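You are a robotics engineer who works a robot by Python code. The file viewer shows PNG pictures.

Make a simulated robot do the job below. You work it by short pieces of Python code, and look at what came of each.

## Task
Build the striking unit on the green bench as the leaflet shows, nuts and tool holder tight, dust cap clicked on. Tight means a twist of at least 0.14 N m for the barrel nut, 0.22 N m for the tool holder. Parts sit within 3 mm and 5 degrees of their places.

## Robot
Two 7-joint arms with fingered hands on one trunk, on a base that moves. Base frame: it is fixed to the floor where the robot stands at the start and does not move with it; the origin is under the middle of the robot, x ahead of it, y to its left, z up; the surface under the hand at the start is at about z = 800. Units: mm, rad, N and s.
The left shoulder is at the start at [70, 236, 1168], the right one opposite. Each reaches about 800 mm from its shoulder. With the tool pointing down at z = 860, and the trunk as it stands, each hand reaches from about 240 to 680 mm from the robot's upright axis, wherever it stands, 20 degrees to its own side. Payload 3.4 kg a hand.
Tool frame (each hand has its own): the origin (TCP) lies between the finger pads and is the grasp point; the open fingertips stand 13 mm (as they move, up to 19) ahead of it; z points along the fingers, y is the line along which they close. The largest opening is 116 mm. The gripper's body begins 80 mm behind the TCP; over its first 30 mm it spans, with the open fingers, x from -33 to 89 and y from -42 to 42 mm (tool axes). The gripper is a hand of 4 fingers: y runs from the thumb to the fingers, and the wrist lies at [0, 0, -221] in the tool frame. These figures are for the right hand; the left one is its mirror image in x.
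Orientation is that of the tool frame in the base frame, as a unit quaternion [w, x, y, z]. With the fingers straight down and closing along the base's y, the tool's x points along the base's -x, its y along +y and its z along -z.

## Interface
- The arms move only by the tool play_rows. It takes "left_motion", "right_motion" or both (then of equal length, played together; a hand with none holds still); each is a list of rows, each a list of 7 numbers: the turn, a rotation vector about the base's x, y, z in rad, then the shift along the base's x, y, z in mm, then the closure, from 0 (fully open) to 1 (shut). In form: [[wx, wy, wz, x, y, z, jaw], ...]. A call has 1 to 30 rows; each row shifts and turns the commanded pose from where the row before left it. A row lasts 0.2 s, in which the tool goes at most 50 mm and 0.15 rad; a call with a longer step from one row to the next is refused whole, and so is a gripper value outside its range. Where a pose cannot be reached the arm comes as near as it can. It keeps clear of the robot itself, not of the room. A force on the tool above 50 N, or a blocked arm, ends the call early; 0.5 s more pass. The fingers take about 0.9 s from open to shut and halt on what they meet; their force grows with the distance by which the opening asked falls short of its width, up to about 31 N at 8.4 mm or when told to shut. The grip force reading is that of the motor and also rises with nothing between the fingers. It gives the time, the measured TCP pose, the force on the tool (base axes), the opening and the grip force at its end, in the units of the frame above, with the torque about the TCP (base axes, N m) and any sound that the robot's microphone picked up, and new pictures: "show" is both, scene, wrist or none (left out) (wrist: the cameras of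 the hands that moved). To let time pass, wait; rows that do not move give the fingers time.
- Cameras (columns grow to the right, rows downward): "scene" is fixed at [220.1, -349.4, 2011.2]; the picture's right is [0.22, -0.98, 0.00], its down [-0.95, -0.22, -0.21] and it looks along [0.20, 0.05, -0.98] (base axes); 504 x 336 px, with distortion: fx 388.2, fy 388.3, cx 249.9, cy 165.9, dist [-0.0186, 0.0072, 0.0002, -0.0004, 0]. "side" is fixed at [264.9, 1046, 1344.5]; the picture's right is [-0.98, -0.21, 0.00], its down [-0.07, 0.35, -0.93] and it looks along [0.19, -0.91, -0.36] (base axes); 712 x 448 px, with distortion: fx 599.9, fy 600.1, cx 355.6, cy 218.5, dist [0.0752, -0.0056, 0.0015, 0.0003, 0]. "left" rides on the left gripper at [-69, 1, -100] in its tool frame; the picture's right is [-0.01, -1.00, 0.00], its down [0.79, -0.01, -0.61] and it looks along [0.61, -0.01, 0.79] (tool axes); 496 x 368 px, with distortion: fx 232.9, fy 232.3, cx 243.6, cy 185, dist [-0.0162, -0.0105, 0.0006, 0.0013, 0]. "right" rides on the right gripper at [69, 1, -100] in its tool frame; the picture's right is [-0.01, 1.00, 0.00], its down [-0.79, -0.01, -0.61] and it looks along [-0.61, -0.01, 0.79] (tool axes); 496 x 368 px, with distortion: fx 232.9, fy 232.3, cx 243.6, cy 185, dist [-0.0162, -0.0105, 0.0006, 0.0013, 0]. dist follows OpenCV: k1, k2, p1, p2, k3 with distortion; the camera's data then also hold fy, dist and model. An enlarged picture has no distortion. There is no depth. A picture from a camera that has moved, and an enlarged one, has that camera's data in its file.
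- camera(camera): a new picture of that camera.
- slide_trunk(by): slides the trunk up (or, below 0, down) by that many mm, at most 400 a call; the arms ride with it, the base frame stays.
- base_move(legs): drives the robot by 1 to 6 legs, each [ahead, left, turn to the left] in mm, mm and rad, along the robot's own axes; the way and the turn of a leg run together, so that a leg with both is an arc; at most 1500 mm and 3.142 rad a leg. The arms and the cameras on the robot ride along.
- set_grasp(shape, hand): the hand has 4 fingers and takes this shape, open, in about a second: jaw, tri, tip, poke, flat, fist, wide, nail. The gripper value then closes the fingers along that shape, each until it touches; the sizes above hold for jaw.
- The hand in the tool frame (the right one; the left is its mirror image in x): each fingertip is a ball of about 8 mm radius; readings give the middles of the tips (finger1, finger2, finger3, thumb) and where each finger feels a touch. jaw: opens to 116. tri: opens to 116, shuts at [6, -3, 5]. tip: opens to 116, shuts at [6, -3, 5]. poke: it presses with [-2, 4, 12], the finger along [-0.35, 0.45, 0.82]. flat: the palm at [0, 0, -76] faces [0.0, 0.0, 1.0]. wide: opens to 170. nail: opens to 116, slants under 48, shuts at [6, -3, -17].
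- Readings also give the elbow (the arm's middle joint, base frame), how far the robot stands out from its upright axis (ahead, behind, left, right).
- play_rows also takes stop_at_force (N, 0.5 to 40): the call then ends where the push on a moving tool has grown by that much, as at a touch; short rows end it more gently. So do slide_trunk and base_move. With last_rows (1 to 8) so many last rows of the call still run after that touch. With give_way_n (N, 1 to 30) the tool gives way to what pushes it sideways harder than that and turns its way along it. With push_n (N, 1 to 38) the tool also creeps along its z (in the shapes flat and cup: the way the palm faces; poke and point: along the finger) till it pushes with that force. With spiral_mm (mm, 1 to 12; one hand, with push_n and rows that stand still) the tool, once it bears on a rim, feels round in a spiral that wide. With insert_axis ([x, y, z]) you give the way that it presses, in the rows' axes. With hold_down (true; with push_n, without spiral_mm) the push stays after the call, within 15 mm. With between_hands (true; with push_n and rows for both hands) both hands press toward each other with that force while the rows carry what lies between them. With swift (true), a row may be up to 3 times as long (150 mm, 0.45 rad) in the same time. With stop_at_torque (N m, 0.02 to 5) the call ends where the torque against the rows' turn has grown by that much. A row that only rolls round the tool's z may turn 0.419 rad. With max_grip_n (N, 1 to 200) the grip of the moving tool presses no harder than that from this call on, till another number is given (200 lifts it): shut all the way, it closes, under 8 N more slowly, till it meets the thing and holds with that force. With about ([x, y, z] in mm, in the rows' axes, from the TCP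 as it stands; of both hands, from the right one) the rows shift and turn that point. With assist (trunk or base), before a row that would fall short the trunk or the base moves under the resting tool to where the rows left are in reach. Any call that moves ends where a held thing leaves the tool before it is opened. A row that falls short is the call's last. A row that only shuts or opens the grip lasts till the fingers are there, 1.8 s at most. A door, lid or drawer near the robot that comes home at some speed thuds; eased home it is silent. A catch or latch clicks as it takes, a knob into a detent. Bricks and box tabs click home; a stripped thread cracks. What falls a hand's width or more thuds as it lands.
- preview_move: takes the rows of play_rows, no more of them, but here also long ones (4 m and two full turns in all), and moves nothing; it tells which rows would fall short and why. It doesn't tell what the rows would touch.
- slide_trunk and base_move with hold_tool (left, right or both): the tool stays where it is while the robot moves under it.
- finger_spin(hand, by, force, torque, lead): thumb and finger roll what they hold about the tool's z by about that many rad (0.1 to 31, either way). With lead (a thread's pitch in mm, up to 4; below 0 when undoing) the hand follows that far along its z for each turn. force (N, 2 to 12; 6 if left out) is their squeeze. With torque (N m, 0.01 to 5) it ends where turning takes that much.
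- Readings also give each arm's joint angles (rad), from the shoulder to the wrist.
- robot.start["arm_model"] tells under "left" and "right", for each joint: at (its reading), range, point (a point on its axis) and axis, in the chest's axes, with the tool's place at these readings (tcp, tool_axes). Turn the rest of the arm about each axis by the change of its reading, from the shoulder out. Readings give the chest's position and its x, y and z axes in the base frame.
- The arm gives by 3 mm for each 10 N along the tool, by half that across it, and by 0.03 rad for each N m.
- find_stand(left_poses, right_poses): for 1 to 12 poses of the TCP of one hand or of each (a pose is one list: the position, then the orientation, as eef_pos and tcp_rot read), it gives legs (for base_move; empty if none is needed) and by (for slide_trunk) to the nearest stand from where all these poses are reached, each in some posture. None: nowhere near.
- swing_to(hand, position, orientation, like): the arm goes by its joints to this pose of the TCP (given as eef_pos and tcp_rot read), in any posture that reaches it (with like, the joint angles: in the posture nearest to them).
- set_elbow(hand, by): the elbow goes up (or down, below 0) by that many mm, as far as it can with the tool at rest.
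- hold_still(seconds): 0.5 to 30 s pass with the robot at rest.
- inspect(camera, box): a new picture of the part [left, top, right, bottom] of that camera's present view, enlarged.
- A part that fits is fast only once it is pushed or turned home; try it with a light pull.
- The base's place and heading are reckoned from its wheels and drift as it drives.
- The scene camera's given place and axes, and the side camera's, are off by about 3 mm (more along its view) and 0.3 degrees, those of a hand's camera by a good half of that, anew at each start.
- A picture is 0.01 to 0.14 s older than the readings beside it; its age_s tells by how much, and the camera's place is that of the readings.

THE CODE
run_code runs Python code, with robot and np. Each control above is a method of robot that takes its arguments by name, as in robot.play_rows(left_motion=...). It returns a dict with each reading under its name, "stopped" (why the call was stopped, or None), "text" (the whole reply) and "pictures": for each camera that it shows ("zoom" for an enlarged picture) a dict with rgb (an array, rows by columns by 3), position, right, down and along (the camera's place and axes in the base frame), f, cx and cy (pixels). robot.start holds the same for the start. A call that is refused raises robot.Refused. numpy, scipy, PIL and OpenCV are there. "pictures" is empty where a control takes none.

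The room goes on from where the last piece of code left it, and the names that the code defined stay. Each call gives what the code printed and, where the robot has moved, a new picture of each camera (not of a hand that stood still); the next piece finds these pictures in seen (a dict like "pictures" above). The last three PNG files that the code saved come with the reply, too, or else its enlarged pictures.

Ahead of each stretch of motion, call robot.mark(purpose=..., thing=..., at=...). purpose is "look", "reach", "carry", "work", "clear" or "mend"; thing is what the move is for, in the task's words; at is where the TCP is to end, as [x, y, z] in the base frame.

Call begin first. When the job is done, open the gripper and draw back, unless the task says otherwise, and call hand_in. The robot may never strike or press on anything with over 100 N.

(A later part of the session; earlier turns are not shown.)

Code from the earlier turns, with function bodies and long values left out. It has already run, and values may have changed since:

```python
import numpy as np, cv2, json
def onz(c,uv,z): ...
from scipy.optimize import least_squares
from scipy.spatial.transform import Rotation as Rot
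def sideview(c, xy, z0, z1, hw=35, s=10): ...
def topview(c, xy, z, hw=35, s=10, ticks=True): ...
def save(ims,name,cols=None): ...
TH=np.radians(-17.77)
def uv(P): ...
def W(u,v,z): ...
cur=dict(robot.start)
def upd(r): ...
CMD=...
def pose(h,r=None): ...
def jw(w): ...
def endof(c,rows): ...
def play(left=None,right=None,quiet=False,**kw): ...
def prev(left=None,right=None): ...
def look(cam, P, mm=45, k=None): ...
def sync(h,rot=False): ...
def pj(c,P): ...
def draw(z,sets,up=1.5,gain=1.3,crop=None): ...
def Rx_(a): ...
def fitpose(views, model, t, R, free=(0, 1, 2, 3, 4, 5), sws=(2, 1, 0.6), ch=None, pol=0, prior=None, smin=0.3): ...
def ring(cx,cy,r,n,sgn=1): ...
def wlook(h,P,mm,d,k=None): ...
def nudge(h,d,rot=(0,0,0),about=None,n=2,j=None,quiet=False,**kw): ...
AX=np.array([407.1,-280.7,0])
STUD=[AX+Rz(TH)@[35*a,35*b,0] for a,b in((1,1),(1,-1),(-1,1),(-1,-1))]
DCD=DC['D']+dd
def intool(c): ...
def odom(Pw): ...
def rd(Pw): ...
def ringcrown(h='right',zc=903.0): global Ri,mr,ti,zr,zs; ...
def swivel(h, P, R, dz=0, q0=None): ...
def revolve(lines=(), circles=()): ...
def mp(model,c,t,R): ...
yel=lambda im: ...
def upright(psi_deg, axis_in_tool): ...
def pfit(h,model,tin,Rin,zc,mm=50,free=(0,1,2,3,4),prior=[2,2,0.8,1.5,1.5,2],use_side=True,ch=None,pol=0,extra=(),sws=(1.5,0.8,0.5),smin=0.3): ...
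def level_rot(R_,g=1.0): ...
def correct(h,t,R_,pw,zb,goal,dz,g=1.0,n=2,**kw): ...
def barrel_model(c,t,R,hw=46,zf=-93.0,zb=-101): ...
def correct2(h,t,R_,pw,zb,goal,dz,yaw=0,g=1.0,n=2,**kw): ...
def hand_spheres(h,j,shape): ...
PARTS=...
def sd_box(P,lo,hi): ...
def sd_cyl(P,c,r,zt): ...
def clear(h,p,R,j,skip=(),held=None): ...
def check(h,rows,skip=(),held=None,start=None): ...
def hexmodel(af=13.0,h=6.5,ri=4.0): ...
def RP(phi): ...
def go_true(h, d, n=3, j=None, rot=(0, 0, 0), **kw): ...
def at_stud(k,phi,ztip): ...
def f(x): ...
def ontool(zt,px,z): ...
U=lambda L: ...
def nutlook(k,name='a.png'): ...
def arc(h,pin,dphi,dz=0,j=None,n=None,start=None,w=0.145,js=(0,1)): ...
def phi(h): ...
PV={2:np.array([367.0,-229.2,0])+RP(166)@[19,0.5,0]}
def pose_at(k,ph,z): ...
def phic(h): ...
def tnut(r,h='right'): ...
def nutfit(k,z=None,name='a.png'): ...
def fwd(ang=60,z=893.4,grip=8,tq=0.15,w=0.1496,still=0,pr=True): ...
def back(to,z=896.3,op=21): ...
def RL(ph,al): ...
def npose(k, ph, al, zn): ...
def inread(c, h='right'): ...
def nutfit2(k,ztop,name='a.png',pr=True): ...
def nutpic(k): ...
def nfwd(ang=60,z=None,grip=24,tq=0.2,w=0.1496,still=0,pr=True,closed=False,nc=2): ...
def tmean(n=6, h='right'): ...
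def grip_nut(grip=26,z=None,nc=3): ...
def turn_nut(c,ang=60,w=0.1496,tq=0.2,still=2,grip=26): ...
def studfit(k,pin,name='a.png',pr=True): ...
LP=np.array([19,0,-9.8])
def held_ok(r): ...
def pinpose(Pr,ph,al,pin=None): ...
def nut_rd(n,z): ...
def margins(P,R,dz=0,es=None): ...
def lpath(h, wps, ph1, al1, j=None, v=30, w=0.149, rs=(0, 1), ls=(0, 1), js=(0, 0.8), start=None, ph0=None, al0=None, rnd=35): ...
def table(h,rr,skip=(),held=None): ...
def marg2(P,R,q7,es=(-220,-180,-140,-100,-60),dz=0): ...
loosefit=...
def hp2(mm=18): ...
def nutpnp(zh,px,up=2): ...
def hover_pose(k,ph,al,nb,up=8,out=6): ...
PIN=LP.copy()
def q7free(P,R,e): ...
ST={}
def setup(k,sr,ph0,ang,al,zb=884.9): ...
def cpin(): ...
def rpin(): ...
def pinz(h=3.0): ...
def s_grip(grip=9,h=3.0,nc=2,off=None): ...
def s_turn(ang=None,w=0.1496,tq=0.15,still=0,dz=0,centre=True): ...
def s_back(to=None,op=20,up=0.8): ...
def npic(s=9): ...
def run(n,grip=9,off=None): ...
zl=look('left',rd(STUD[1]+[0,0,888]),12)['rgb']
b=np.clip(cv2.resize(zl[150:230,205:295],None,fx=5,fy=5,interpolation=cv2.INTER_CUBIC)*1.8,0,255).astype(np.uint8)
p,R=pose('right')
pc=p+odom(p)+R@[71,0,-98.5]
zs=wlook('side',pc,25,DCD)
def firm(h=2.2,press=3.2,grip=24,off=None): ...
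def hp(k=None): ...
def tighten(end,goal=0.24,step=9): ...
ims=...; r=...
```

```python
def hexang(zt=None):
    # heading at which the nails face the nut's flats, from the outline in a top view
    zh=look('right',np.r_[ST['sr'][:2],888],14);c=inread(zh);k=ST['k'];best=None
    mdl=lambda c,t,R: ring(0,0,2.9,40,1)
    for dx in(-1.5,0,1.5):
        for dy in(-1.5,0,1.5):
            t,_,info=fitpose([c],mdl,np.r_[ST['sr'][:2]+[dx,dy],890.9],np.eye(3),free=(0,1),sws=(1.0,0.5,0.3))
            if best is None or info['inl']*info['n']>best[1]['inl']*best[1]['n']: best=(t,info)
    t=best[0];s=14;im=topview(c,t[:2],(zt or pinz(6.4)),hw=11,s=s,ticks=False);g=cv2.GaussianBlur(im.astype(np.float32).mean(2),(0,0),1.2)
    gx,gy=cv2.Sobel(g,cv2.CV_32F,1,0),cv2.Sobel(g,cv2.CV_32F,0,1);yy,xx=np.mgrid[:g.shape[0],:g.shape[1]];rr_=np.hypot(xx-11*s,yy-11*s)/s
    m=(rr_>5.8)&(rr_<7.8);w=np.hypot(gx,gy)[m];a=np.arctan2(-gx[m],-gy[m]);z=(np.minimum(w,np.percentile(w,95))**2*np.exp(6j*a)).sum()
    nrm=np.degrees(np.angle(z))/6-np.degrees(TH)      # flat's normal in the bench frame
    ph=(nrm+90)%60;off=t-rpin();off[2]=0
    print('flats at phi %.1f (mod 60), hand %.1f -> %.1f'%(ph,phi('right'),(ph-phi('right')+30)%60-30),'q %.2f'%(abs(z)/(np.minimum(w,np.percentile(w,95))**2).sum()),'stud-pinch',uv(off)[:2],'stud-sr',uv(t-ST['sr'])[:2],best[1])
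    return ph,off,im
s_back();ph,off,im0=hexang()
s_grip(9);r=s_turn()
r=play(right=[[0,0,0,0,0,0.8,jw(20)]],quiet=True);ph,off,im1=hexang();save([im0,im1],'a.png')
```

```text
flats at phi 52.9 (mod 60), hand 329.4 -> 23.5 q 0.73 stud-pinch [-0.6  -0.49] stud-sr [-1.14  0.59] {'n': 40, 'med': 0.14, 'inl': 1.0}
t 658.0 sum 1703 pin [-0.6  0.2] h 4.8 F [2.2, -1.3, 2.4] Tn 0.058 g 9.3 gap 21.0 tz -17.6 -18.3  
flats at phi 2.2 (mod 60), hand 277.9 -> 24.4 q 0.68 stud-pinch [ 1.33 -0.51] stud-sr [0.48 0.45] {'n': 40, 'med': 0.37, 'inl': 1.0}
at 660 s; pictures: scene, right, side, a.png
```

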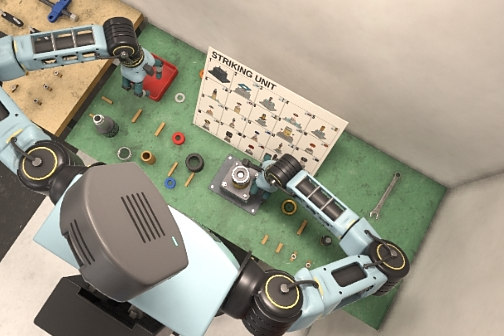

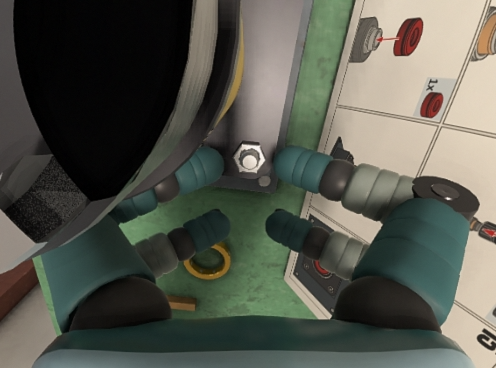

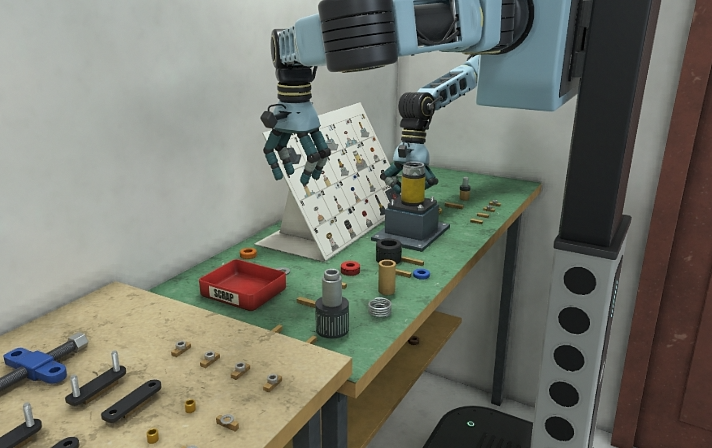

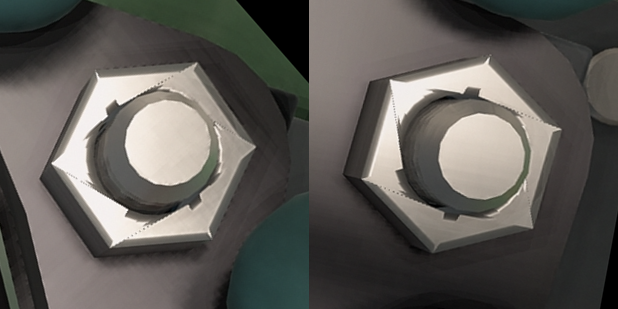

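```python
def repose(ph,al,h=4.0,op=18,w=0.1):
    c0=CMD['right'];q,R=pinpose(np.r_[ST['sr'][:2],pinz(h)-ST['sag']],ph,al,PIN)
    ph0=phic('right');al0=np.degrees(np.arcsin(c0['R'][2,0]));dph=(ph-ph0+180)%360-180;n=max(2,int(np.ceil(np.radians(np.hypot(dph,al-al0))/w)));rows=[];pp,RR=c0['p'],c0['R'];P0=cpin();P1=q+R@PIN
    for i in range(1,n+1):
        f=i/n;Ri=RL(ph0+dph*f,al0+(al-al0)*f);pi=P0+(P1-P0)*f-Ri@PIN
        rows.append([float(a) for a in np.r_[Rot.from_matrix(Ri@RR.T).as_rotvec(),pi-pp,jw(op)]]);pp,RR=pi,Ri
    ok=prev(right=rows)
    if not ok: return None
    r=play(right=rows,quiet=True);print('repose F',r['right_wrist_force'],'h %.1f'%(rpin()[2]-880.4));return r
r=repose(303,21,h=4.5,op=19)
if r:
    ph,off,im=hexang()
    r=firm(h=2.6,off=off)
    ims=[hp()]
    if held_ok(r) and r['right_grasp_force']>10:
        ims,r=tighten(276)
    save(ims,'a.png',5)
```

```text
preview: ['every row is in reach']
repose F [-0.2, -0.1, 0.0] h 3.8
flats at phi 2.3 (mod 60), hand 302.8 -> -0.6 q 0.67 stud-pinch [ 1.1  -0.46] stud-sr [-1.01  0.32] {'n': 40, 'med': 0.21, 'inl': 1.0}
light: h 2.6 gap 20.5 [-0.5, -0.9, 1.0] 4.4
firm: h 2.2 gap 18.5 [-0.2, -2.5, 4.6] 24.3 Tn -0.042 [[19.2, 5.3, -11.1], None, None, [18.5, -6.9, -10.8]]
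t 667.3 sum 1712 pin [-0.3  0.1] h 3.6 F [1.2, -2.1, 6.3] Tn 0.034 g 24.2 gap 18.5 tz -17.7 -17.8  
t 668.5 sum 1721 pin [-0.4  0.8] h 2.6 F [1.1, -2.1, 6.3] Tn 0.007 g 23.9 gap 18.5 tz -17.7 -17.8  
t 669.5 sum 1730 pin [ 0.4 -0.7] h 2.2 F [2.4, -2.1, 5.1] Tn -0.001 g 23.7 gap 18.5 tz -17.7 -17.8
at 670 s; pictures: scene, right, side, a.png
```

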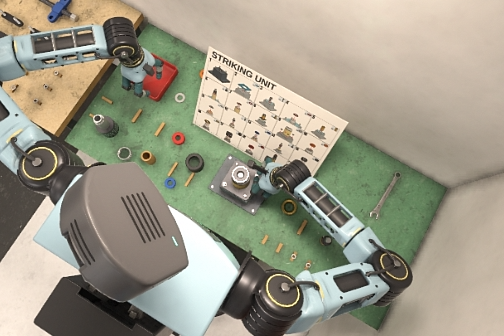

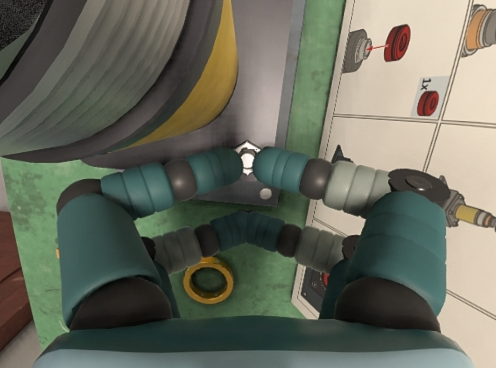

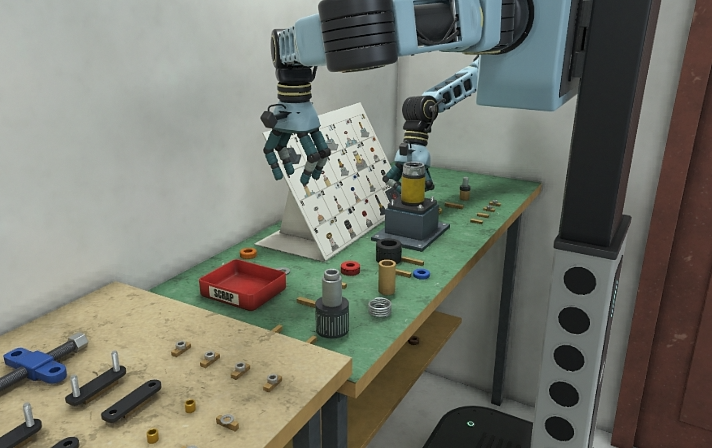

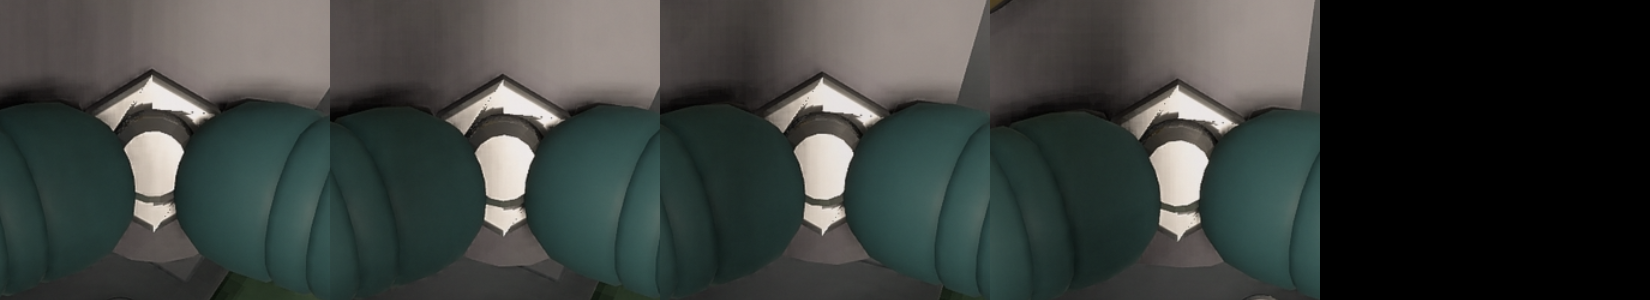

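```python
def release(up=1.5):
    dz=pinz(3.0)+up-ST['sag']-cpin()[2]
    return play(right=[[0,0,0,0,0,float(dz),jw(19)]],quiet=True)
release()
r=repose(330,14,h=4.2,op=19,w=0.149)
if r:
    ph,off,im=hexang();want_=(ph-321)%60;print('turn',want_)
    s_grip(9,off=off);r=s_turn(want_+1.0,w=0.1);release()
    r=repose(321,21,h=4.2,op=19)
    if r:
        ph,off,im=hexang()
        r=firm(h=2.4,off=off,press=3.8)
        ims=[hp()]
        if held_ok(r) and r['right_grasp_force']>10:
            ims,r=tighten(276)
        save(ims,'a.png',5)
```

```text
preview: ['every row is in reach']
repose F [-0.5, 0.1, 0.2] h 4.8
flats at phi 34.6 (mod 60), hand 329.5 -> 5.1 q 0.71 stud-pinch [ 0.72 -2.58] stud-sr [-0.58  0.36] {'n': 28, 'med': 0.41, 'inl': 0.89}
turn 13.598845024108869
t 675.3 sum 1744 pin [ 1.5 -0.4] h 5.8 F [1.3, -3.2, 4.7] Tn 0.065 g 9.1 gap 20.7 tz -17.6 -18.4  
preview: ['every row is in reach']
repose F [0.1, -0.1, 0.2] h 4.7
flats at phi 20.9 (mod 60), hand 320.8 -> 0.1 q 0.66 stud-pinch [ 0.28 -0.65] stud-sr [-0.24 -0.09] {'n': 40, 'med': 0.43, 'inl': 1.0}
light: h 2.6 gap 19.5 [-1.2, 0.0, 2.1] 3.9
firm: h 1.1 gap 16.7 [-1.5, 0.3, 5.7] 13.2 Tn 0.005 [[17.7, 5.1, -10.5], None, None, [18.7, -7.7, -11.8]]
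t 682.6 sum 1753 pin [-0.4  1.3] h 1.2 F [-1.5, 1.1, 5.2] Tn 0.057 g 23.8 gap 16.5 tz -19.2 -18.9  
t 683.7 sum 1762 pin [0.3 0.5] h 0.1 F [-0.4, 1.5, 4.9] Tn 0.070 g 24.2 gap 16.5 tz -19.2 -18.9  
t 684.9 sum 1772 pin [-0.7  0.6] h 1.3 F [1.4, -0.7, 4.2] Tn 0.119 g 24.1 gap 16.5 tz -19.2 -18.9  
t 685.9 sum 1780 pin [0.8 1.2] h 1.2 F [0.5, 0.9, 5.8] Tn 0.157 g 24.2 gap 16.5 tz -19.2 -18.9  
t 686.9 sum 1786 pin [1.3 1.8] h 1.9 F [1.8, 1.4, 6.2] Tn 0.152 g 24.1 gap 16.5 tz -19.2 -18.9  
t 687.6 sum 1789 pin [1.8 1.1] h 1.0 F [2.3, 0.3, 5.6] Tn 0.221 g 24.0 gap 16.5 tz -19.2 -18.9
at 688 s; pictures: scene, side, a.png
```

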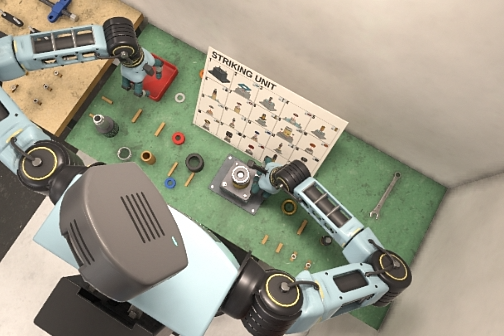

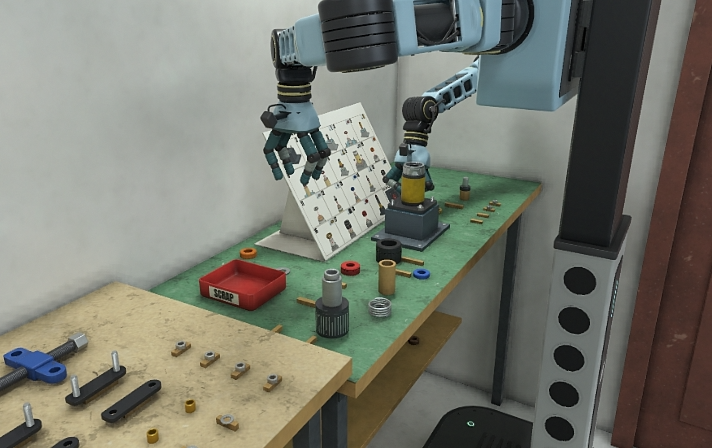

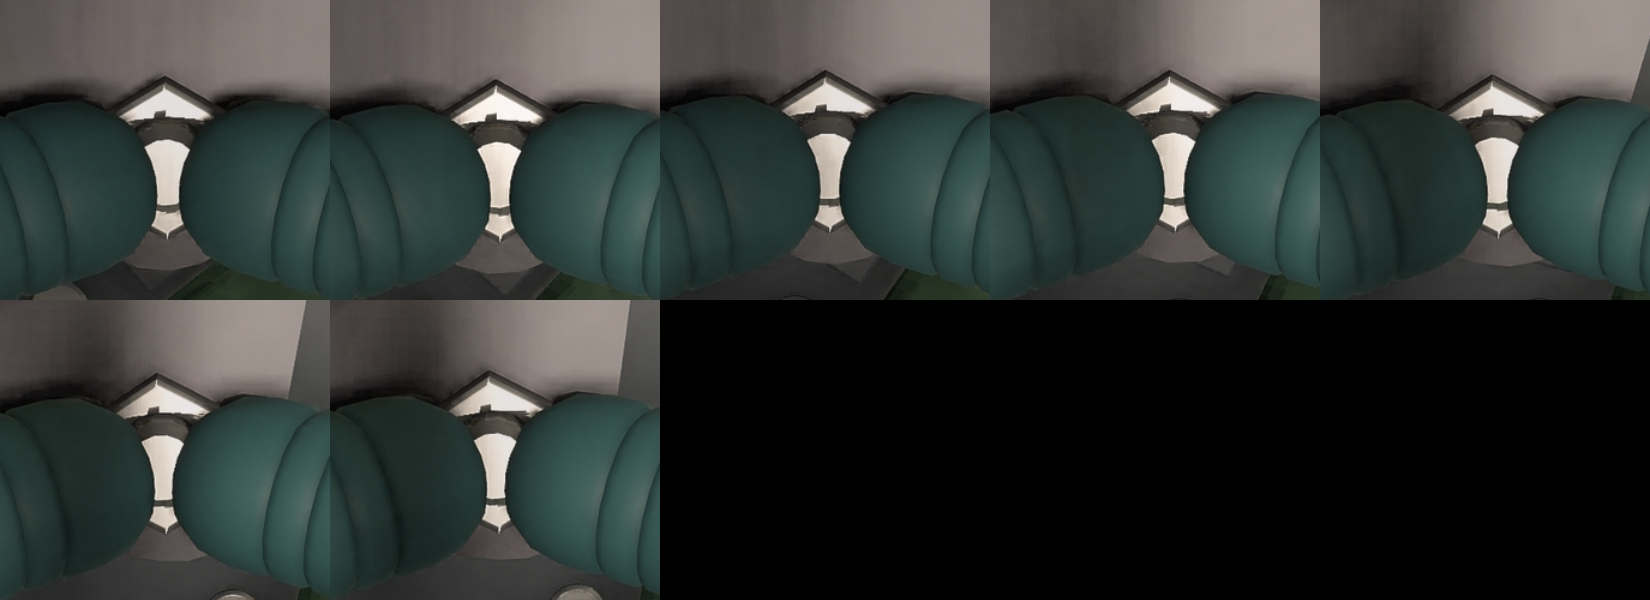

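```python
for a in(0,5,9,12):
    e=endof(CMD['right'],arc('right',PIN,-a,w=0.05)) if a else CMD['right'];print(a,round(clear('right',e['p']+[0,0,2.5],e['R'],jw(3),('base','studs'))['tower'],1))
ims=[]
for a in(4.5,4.5):
    r=s_turn(a,w=0.045,tq=0.35,still=2,centre=False);ims.append(hp())
    if r['stopped'] or not held_ok(r) or np.hypot(*r['right_wrist_force'][:2])>5: break
save(ims,'a.png',5)
```

```text
0 7.7
5 5.4
9 3.5
12 1.8
t 688.5 sum 1794 pin [0.6 0.3] h 1.7 F [2.7, -0.9, 3.9] Tn 0.220 g 24.3 gap 16.5 tz -19.2 -18.9  
t 689.5 sum 1798 pin [1.  0.8] h -0.2 F [1.9, -0.6, 7.0] Tn 0.278 g 23.7 gap 16.5 tz -19.2 -18.9
at 689 s; pictures: scene, right, side, a.png
```

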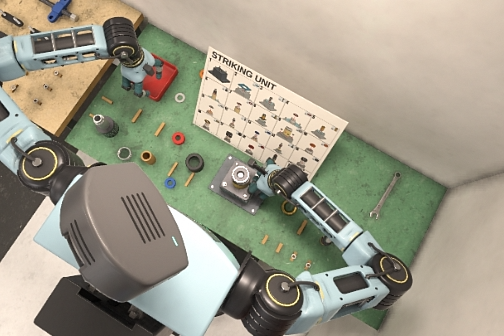

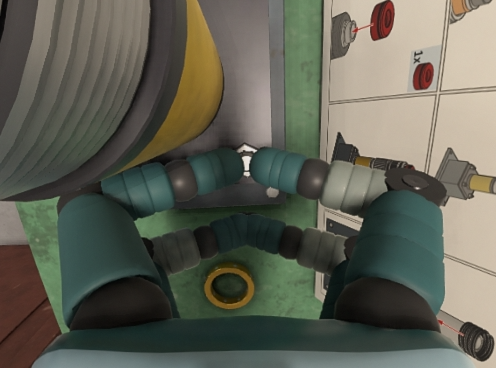

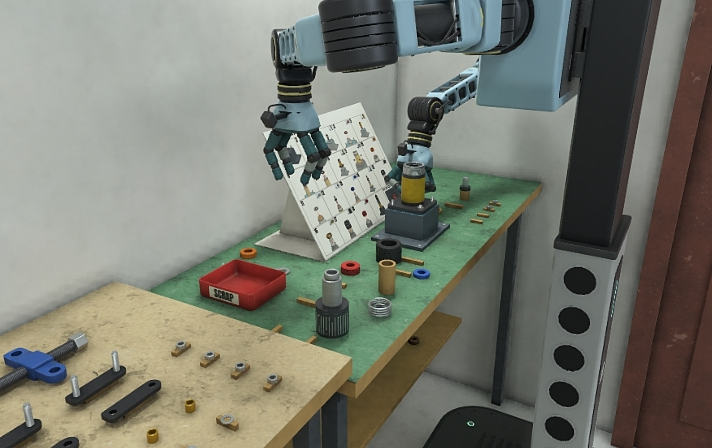

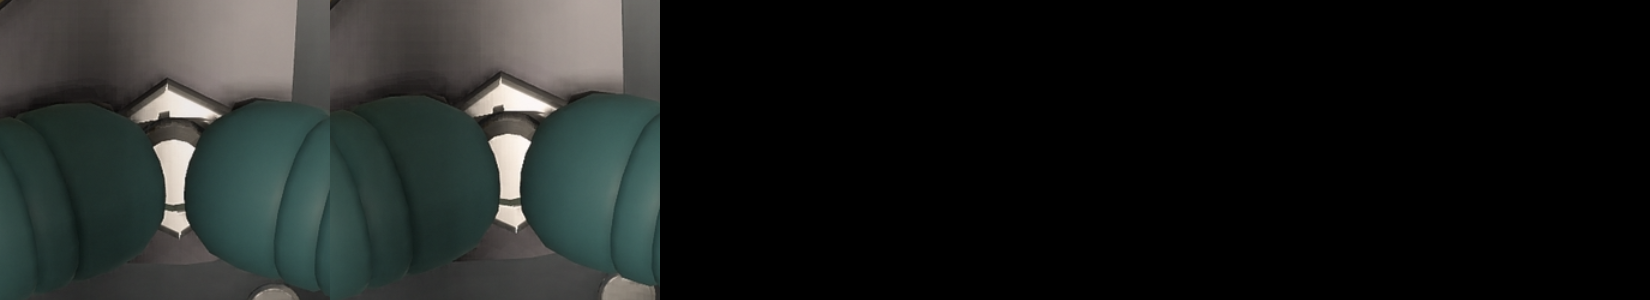

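```python
c0=CMD['right'];print(phic('right'),uv(c0['p']))
rows=[[0,0,0,0,0,4.0,jw(20)],[0,0,0]+[float(a) for a in -c0['R'][:,2]*11]+[jw(21)]];st=endof(c0,rows)
cand={}
for ph,al in((240,8),(240,4),(245,4),(235,4),(180,2)):
    q,R=pinpose(nut_rd('n4',810+15),ph,al)
    wps=[st['p']+W(-3,-45,14),W(420,-340,888),W(372,-430,850),np.r_[q[:2],q[2]+12],q]
    rr=rows+lpath('right',wps,ph,al,start=st,v=34,rs=(0.15,0.8),ls=(0.15,0.6));cand[ph,al]=rr
    c=check('right',rr[2:],start=st)
    print(ph,al,robot.preview_move(right_motion=rr+[[0,0,0,0,0,-15,jw(20)]])['text'].split('\n')[0][:170])
```

```text
267.0 [ 506.81 -194.5   863.95]
right 11 rows; nearest [('tower', (12.8, 1)), ('studs', (13.7, 1)), ('n4', (13.9, 11)), ('base', (14.5, 1))] wrist dist 256 337
240 8 every row is in reach
right 11 rows; nearest [('tower', (12.8, 1)), ('studs', (13.7, 1)), ('n4', (14.0, 11)), ('base', (14.5, 1))] wrist dist 256 337
240 4 every row is in reach
right 11 rows; nearest [('tower', (12.8, 1)), ('studs', (13.7, 1)), ('n4', (14.0, 11)), ('base', (14.5, 1))] wrist dist 257 337
245 4 every row is in reach
right 11 rows; nearest [('tower', (12.8, 1)), ('studs', (13.7, 1)), ('n4', (14.0, 11)), ('base', (14.5, 1))] wrist dist 255 337
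235 4 every row is in reach
right 18 rows; nearest [('tower', (9.9, 1)), ('studs', (12.0, 1)), ('base', (13.6, 1)), ('n4', (13.9, 18))] wrist dist 252 339
180 2 every row is in reach
at 689 s; pictures: scene, side
```

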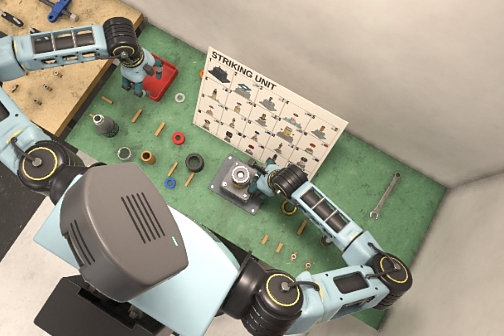

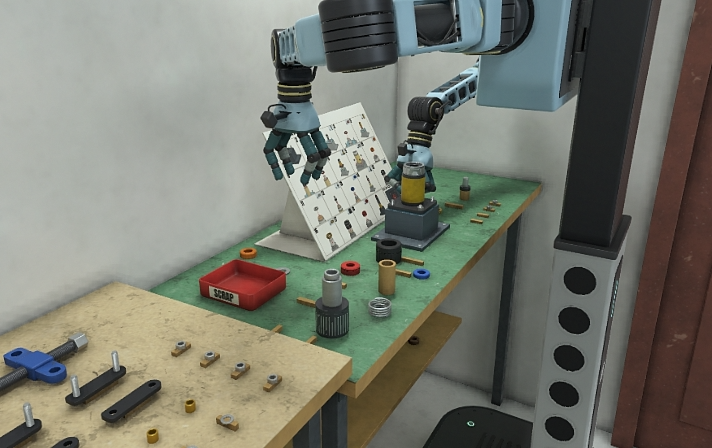

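```python
TP=np.array([19,0.2,5.0])
q,R=pinpose(nut_rd('n4',809.9+16),240,0,TP);mid=W(425,-335,900)
r1=rows+lpath('right',[st['p']+W(-3,-45,16),mid],252,6,start=st,v=34,rs=(0.25,1),ls=(0.25,1))
s1=dict(endof(c0,r1),j=0.0);r2=lpath('right',[W(365,-425,872),np.r_[q[:2],q[2]+14],q],240,0,j=jw(23),start=s1,v=30,js=(0,0.55),rs=(0,0.6),ls=(0,0.6))
a=check('right',r1[2:],start=st);cur['right_shape']='tip';b=check('right',[[0,0,0,0,0,0,0.0]]+r2,start=s1);cur['right_shape']='nail'
ok=prev(right=r1+r2+[[0,0,0,0,0,-16,jw(23)]])
if ok and min(a[0],b[0])>8:
    robot.mark(purpose='clear',thing='second barrel nut',at=[float(x) for x in mid]);r=play(right=r1,quiet=True)
    robot.mark(purpose='reach',thing='third barrel nut',at=[float(x) for x in q+[0,0,-16]])
    upd(robot.set_grasp(shape='tip',hand='right'));CMD['right']['j']=0.0
    r=play(right=r2)
    LP0=LP.copy();LP=TP.copy();t,off=loosefit('n4');LP=LP0
```

```text
right 7 rows; nearest [('tower', (11.6, 1)), ('studs', (13.1, 1)), ('base', (14.4, 1)), ('leaflet', (49.8, 1))] wrist dist 248 338
right 8 rows; nearest [('n4', (9.2, 8)), ('bench', (18.1, 8)), ('anvil', (27.6, 8)), ('n3', (29.2, 8))] wrist dist 245 294
preview: ['every row is in reach']
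right t 694.9 p [ 194.6 -546.5  831.4] d_cmd [-1.18  0.73  0.5 ] yaw -138.06 tilt [0.11 0.04] F [-0.5, -0.6, 0.3] T [-0.03, 0.05, -0.01] w 21.6 g 0.0
   tips [[19.1, 15.1, 2.7], [-19.2, 15.1, 2.6], [-18.8, -15.7, 2.2], [19.2, -14.4, 2.6]] touch None q [0.56, 1.635, -1.747, 2.295, -2.564, 0.75, -1.494] elb uv [ 251.74 -626.25 1291.4 ]
nut-pinch uv [  1.03  -0.97 -13.44] yaw -0.2755887738267546 {'n': 66, 'med': 0.24, 'inl': 0.55}
at 695 s; pictures: scene, right, side, a.png
```

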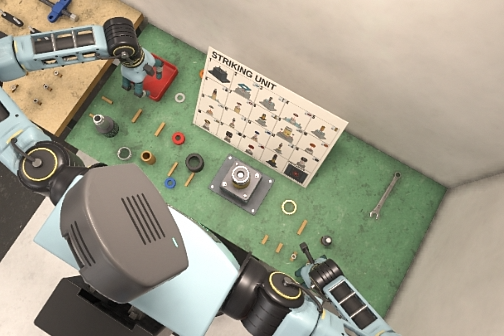

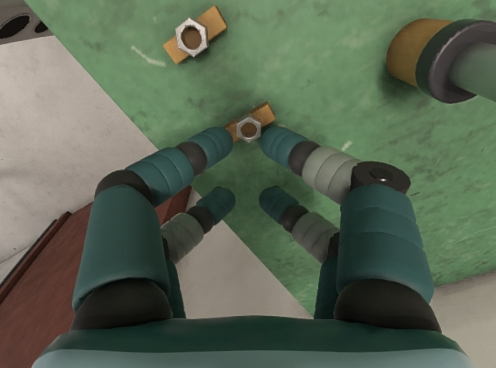

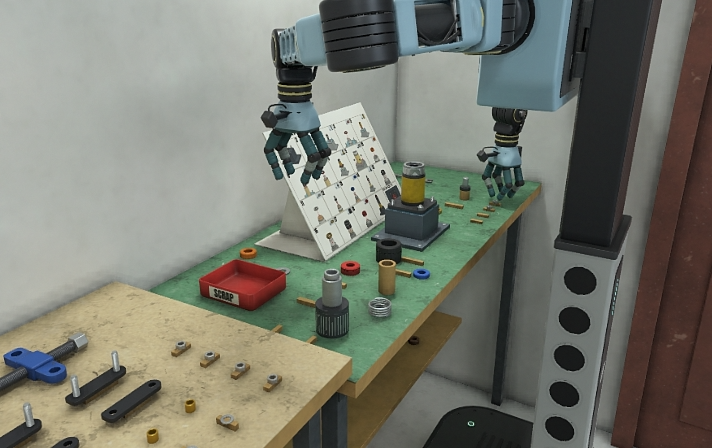

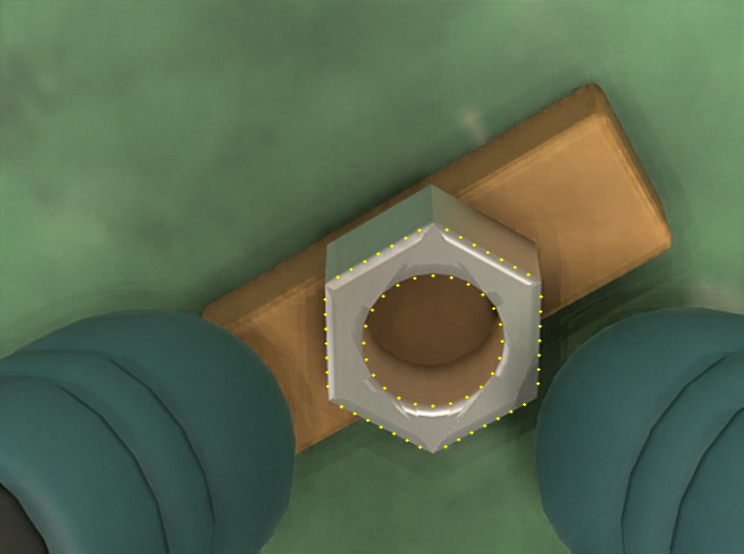

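```python
rows=arc('right',TP,-60,dz=-3,j=jw(27),w=0.149)
for i in range(len(rows)): rows[i][3]+=float(off[0]/len(rows))*0.3;rows[i][4]+=float(off[1]/len(rows))*0.3
c=check('right',rows);ok=prev(right=rows+[[0,0,0,0,0,-13,jw(27)]])
if ok:
    r=play(right=rows);LP=TP.copy();t,off=loosefit('n4');LP=LP0
```

```text
right 8 rows; nearest [('n4', (8.7, 8)), ('n3', (14.3, 8)), ('bench', (15.1, 8)), ('anvil', (29.6, 1))] wrist dist 288 294
preview: ['every row is in reach']
right t 697.1 p [ 193.2 -528.6  827.3] d_cmd [ 1.05  0.39 -0.6 ] yaw 161.94 tilt [0.04 0.23] F [-0.1, -0.5, -0.4] T [-0.05, 0.03, 0.0] w 26.0 g 0.1
   tips [[19.2, 21.6, 4.8], [-19.0, 20.4, 5.0], [-18.9, -20.2, 4.1], [19.2, -20.7, 5.0]] touch None q [0.536, 1.592, -1.758, 2.316, -2.637, 0.789, -0.365] elb uv [ 257.73 -624.96 1280.5 ]
nut-pinch uv [-0.15 -2.01 -9.29] yaw -0.31464065212473713 {'n': 62, 'med': 1.29, 'inl': 0.45}
at 697 s; pictures: scene, right, side, a.png
```

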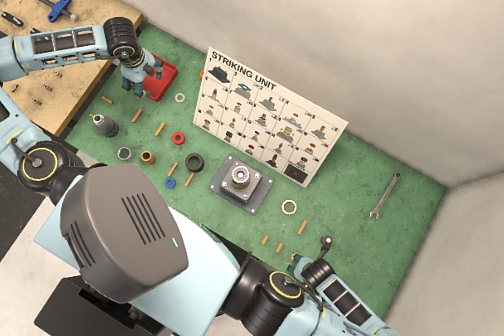

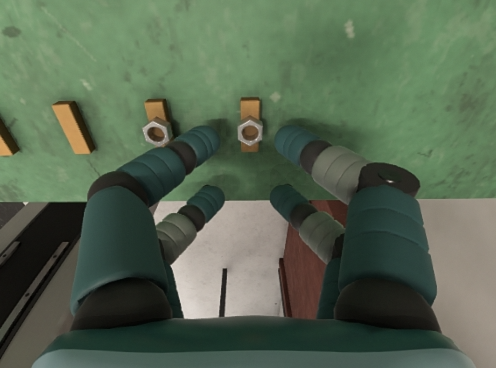

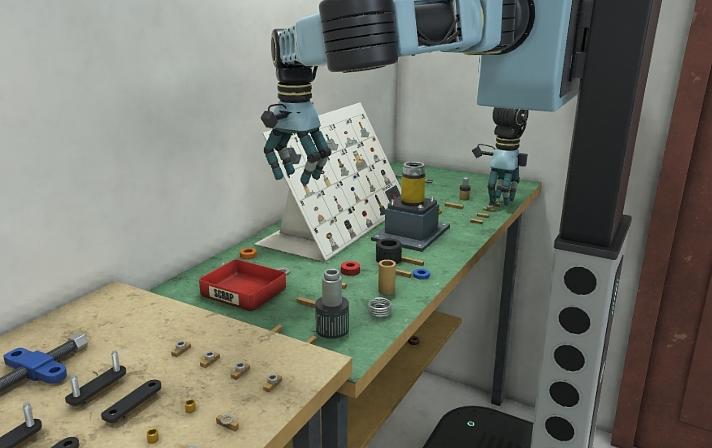

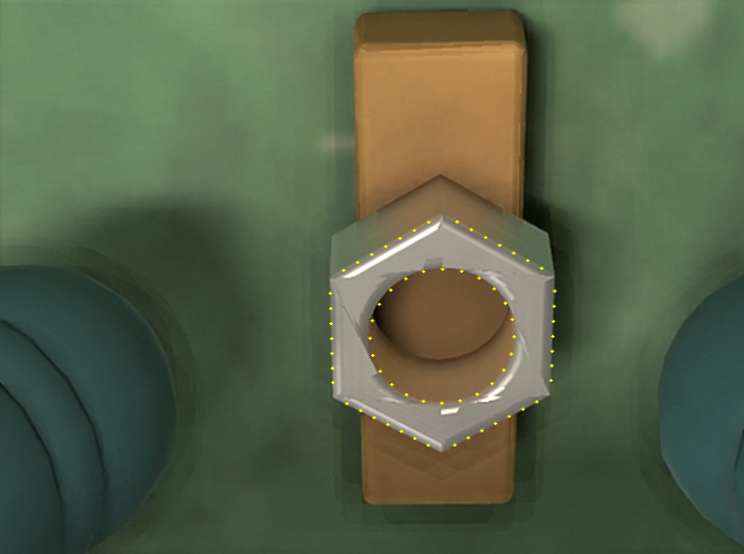

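```python
p,R=pose('right');d=off.copy();d[2]=815.3-p[2]+0.3
rows=[[0,0,0]+[float(a) for a in d*f]+[jw(22)] for f in(0.45,0.35,0.2)]
r=play(right=rows,stop_at_force=3)
if r['stopped']: sync('right')
r=play(right=[[0,0,0,0,0,0,1.0]]*3,max_grip_n=7)
p,R=pose('right');zh=look('right',p+R@TP,16);save([draw(intool(zh),[[TP]])],'a.png')
```

```text
right t 698.2 p [ 190.9 -528.6  815.7] d_cmd [-0.5   2.25 -0.5 ] yaw 162.06 tilt [-0.08  0.24] F [0.0, 0.7, 0.0] T [0.01, 0.0, 0.04] w 21.8 g 0.0
   tips [[19.3, 18.5, 5.6], [-18.8, 18.8, 5.4], [-19.3, -18.7, 4.3], [19.3, -19.8, 3.8]] touch None q [0.524, 1.56, -1.763, 2.272, -2.653, 0.77, -0.354] elb uv [ 263.75 -623.76 1272.7 ]
left_mean force: [0.39, -0.06, 0.19]
right_mean force: [0.05, -0.14, 0.18]
right t 699.6 p [ 191.2 -529.   815.8] d_cmd [-0.2   1.85 -0.4 ] yaw 161.94 tilt [0.04 0.23] F [-0.3, 0.1, 0.1] T [-0.04, -0.02, 0.02] w 6.5 g 7.0
   tips [[18.4, 12.0, 3.6], [-17.9, 5.5, 3.8], [-19.2, -7.5, 3.7], [18.9, -12.9, 4.5]] touch [[19.3, 6.1, 4.0], None, None, [19.7, -6.5, 4.3]] q [0.524, 1.56, -1.763, 2.272, -2.653, 0.77, -0.354] elb uv [ 263.75 -623.76 1272.7 ]
at 700 s; pictures: scene, right, side, a.png
```

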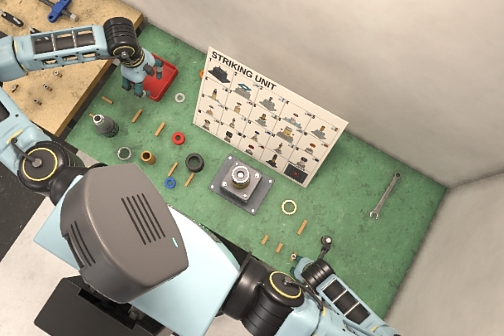

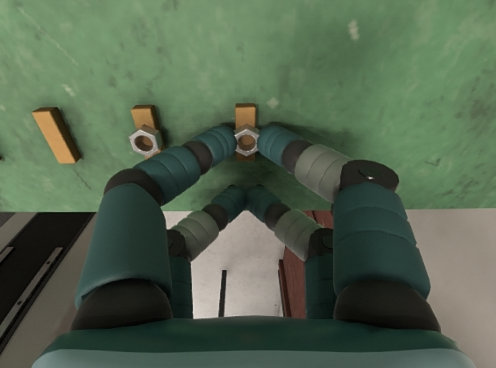

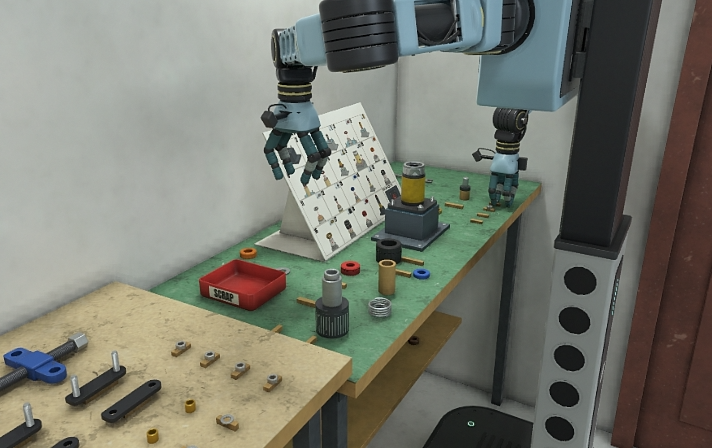

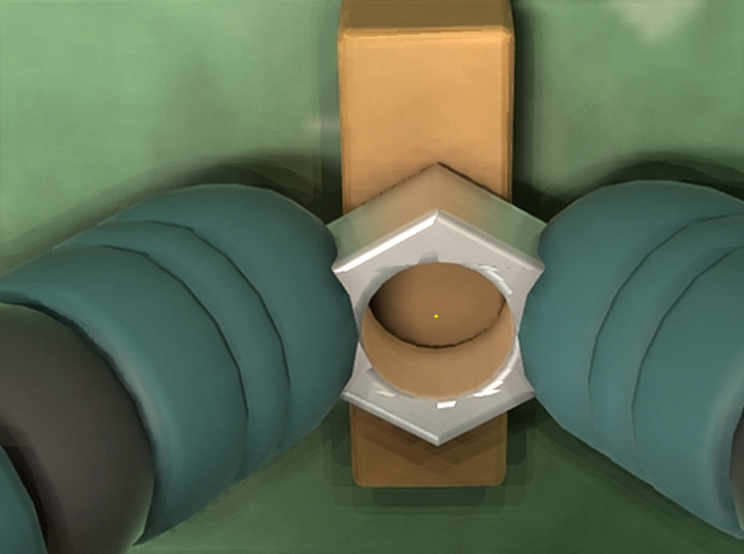

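```python
del PARTS['n4']
NTt=np.array([19.1,0.1,2.6]);NB=NTt+[0,0,6.4];HN=np.array([[19,0,5,8,0]])
q,R=hover_pose(3,257,0,NB,up=9,out=3);p0=CMD['right']['p']
rows=[[0,0,0,0,0,3,1.0],[0,0,0,0,0,8,1.0]];st=endof(CMD['right'],rows)
wps=[p0+W(6,4,38),W(410,-330,872),np.r_[(q+W(-6,-30,0))[:2],q[2]+3],q]
rr=rows+lpath('right',wps,257,0,start=st,v=30,rs=(0.1,0.75))
table('right',rr,held=HN);c=check('right',rr[2:],held=HN,start=st);ok=prev(right=rr)
if ok and c[0]>3.5 and c[1]>244:
    robot.mark(purpose='carry',thing='third barrel nut to the near-right stud',at=[float(a) for a in q])
    r=play(right=rr);p,R=pose('right');zh=look('right',p+R@[21,0,8],14);save([draw(intool(zh),[[NTt]],up=2)],'a.png')
```

```text
1 [ 344. -447.  819.] phi 180 wd 296 [(6, 'bench'), (19, 'n3'), (54, 'anvil')]
2 [ 344. -447.  827.] phi 180 wd 289 [(14, 'bench'), (24, 'n3'), (62, 'anvil')]
3 [ 346. -446.  835.] phi 180 wd 282 [(22, 'bench'), (29, 'n3'), (64, 'anvil')]
4 [ 353. -436.  850.] phi 180 wd 268 [(33, 'n3'), (37, 'bench'), (56, 'anvil')]
5 [ 362. -421.  857.] phi 188 wd 261 [(34, 'n3'), (44, 'bench'), (46, 'anvil')]
6 [ 371. -404.  860.] phi 196 wd 258 [(35, 'n3'), (40, 'anvil'), (47, 'bench')]
7 [ 380. -387.  863.] phi 203 wd 257 [(37, 'n3'), (41, 'anvil'), (50, 'bench')]
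8 [ 389. -371.  866.] phi 211 wd 258 [(40, 'n3'), (51, 'anvil'), (53, 'bench')]
9 [ 397. -354.  868.] phi 219 wd 259 [(49, 'n3'), (56, 'bench'), (59, 'anvil')]
10 [ 405. -336.  872.] phi 227 wd 261 [(59, 'bench'), (62, 'n3'), (63, 'cage')]
11 [ 411. -319.  877.] phi 235 wd 262 [(64, 'cage'), (65, 'bench'), (69, 'tower')]
12 [ 415. -301.  884.] phi 243 wd 262 [(51, 'tower'), (71, 'bench'), (71, 'cage')]
13 [ 418. -284.  891.] phi 251 wd 262 [(38, 'tower'), (59, 'base'), (72, 'studs')]
14 [ 421. -266.  898.] phi 257 wd 264 [(30, 'tower'), (43, 'base'), (56, 'studs')]
15 [ 424. -248.  905.] phi 257 wd 268 [(28, 'tower'), (29, 'base'), (39, 'studs')]
16 [ 427. -230.  909.] phi 257 wd 275 [(19, 'base'), (22, 'studs'), (31, 'tower')]
17 [ 431. -211.  910.] phi 257 wd 285 [(8, 'studs'), (16, 'base'), (17, 'tower')]
18 [ 432. -203.  909.] phi 257 wd 291 [(6, 'studs'), (8, 'tower'), (15, 'base')]
right 16 rows; nearest [('studs', (5.7, 16)), ('tower', (8.5, 16)), ('base', (15.4, 16)), ('bench', (18.4, 1))] wrist dist 257 291
preview: ['every row is in reach']
right t 703.9 p [ 349.8 -324.4  908.7] d_cmd [-0.09  0.75 -0.1 ] yaw -121.18 tilt [-0.26 -0.01] F [0.6, -0.5, -0.1] T [-0.02, 0.05, 0.01] w 6.2 g 6.7
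   tips [[18.8, 11.3, 5.1], [-17.9, 5.5, 3.8], [-19.2, -7.5, 3.7], [18.9, -12.9, 4.5]] touch [[18.9, 6.2, 4.9], None, None, [19.0, -7.1, 4.1]] q [0.923, 0.703, -1.672, 2.297, -2.285, 1.524, -1.267] elb uv [ 430.84 -502.9  1162.5 ]
at 704 s; pictures: scene, right, side, a.png
```

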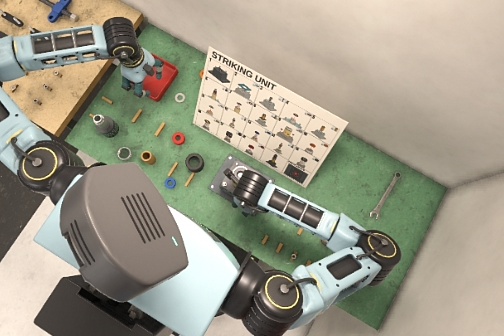

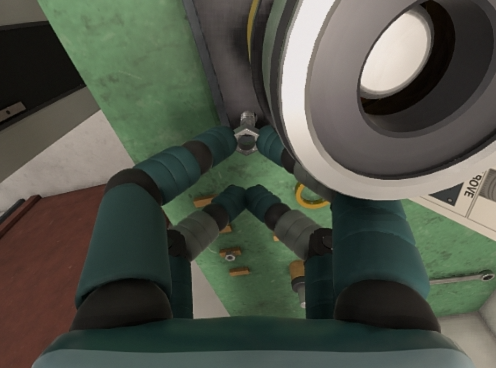

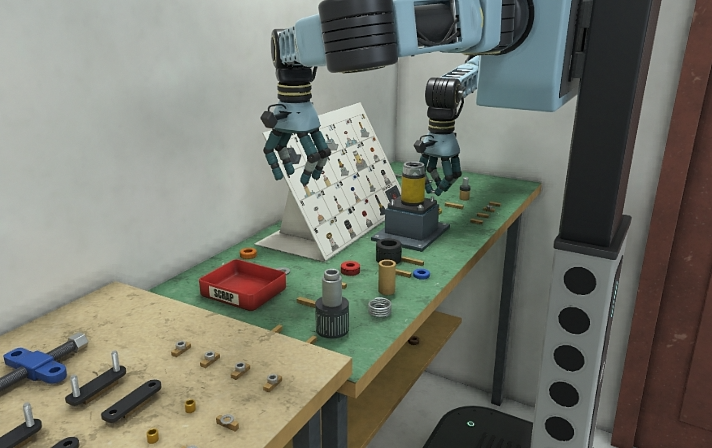

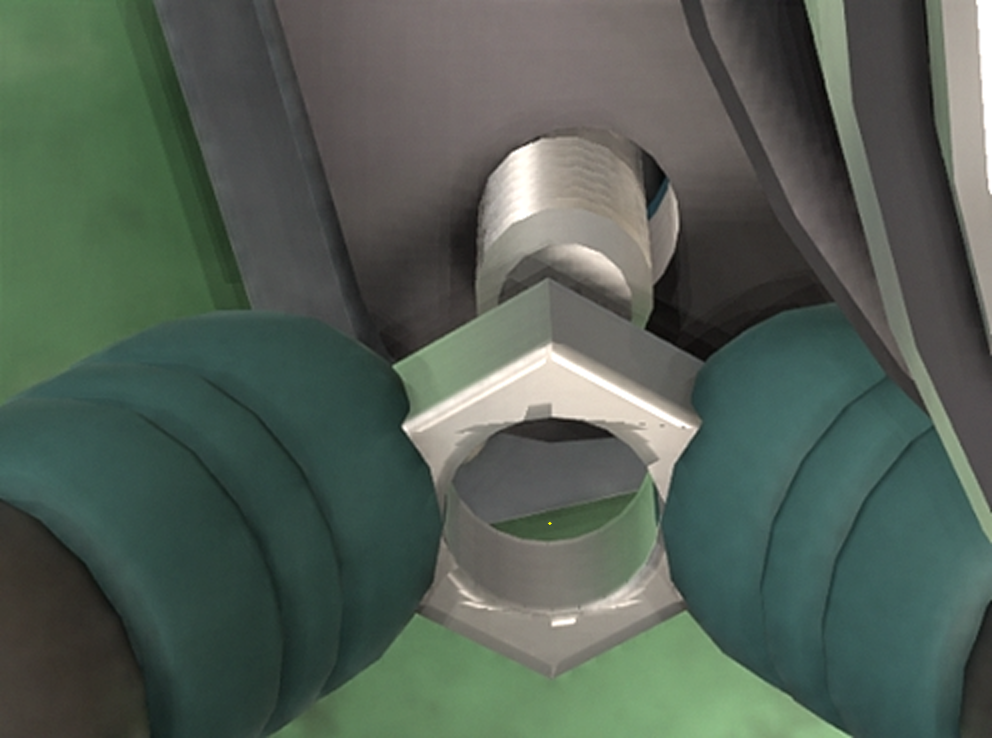

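```python
def nutpnp(zh,px,up=2,z0=-11,wz=1.0):
    zt=intool(zh);rc=7.45;a=rc*np.sqrt(3)/2
    ob=np.array([[rc,0,0],[rc/2,-a,0],[rc/2,a,0],[-rc,0,0],[rc,0,6.4],[rc/2,-a,6.4],[rc/2,a,6.4]])[:len(px)];pix=(np.array(px)+0.5)/up-0.5
    def f(x):
        R=Rot.from_rotvec(x[3:]).as_matrix();return np.r_[(pj(zt,ob@R.T+x[:3])[0]-pix).ravel(),(x[2]-z0)*wz]
    s=least_squares(f,[19,0,z0,0,0,0]);Rn=Rot.from_rotvec(s.x[3:]).as_matrix();p,R=pose('right')
    print('top in tool',s.x[:3],'rot',np.degrees(s.x[3:]),'res',np.round(s.fun,1));return s.x[:3],Rn
NTt,NR=nutpnp(zh,[[551,342],[401,427],[701,427],[553,678],[549,278]],z0=2.7,wz=4);NB=NTt+NR@[0,0,6.4]
U2=lambda L:(np.array(L,float)+0.5)/2-0.5
def over_stud(k,zh,far):
    c=inread(zh);p,R=zh['tcp'];xh_=R[:,0]*[1,1,0];xh_/=np.linalg.norm(xh_)
    stud=onz(c,U2([far]),890.8)-xh_*2.9;d=stud+[0,0,2.5]-(p+R@NB);print('stud-PV',uv(stud-PV[k])[:2],'d',uv(d))
    res=p-CMD['right']['p'];nudge('right',d+res*0.5,n=2)
    p,R=pose('right');zh=look('right',p+R@[21,0,8],14);c=inread(zh);nb=p+R@NB
    save([draw(c,[ring(nb[0],nb[1],2.9,30,1)[0]+[0,0,890.8],[p+R@NTt]],up=2)],'a.png');print('by readings',uv(nb-stud));return stud,zh
stud,zh=over_stud(3,zh,[565,243])
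```

```text
top in tool [19.    0.19  3.43] rot [-0.37 -1.52  0.1 ] res [-0.1 -1.5 -6.6  1.6  6.7  0.3 -0.6  0.3  0.5 -0.1  2.9]
stud-PV [0.54 0.05] d [ 1.37  2.62 -5.52]
right t 704.7 p [ 353.4 -322.   903.3] d_cmd [1.45 0.7  0.07] yaw -121.18 tilt [-0.26 -0.01] F [-0.2, -0.5, -0.5] T [0.0, 0.0, -0.02] w 6.2 g 7.2
   tips [[18.8, 11.3, 5.1], [-17.9, 5.5, 3.8], [-19.2, -7.5, 3.7], [18.9, -12.9, 4.5]] touch [[19.1, 5.4, 4.3], None, None, [19.1, -7.8, 3.8]] q [0.918, 0.691, -1.677, 2.278, -2.29, 1.517, -1.269] elb uv [ 433.08 -503.34 1160.4 ]
   moved uv [ 2.7   3.38 -5.4 ] asked [ 1.21  2.96 -5.57]
by readings [1.33 0.76 2.62]
at 705 s; pictures: scene, right, side, a.png
```

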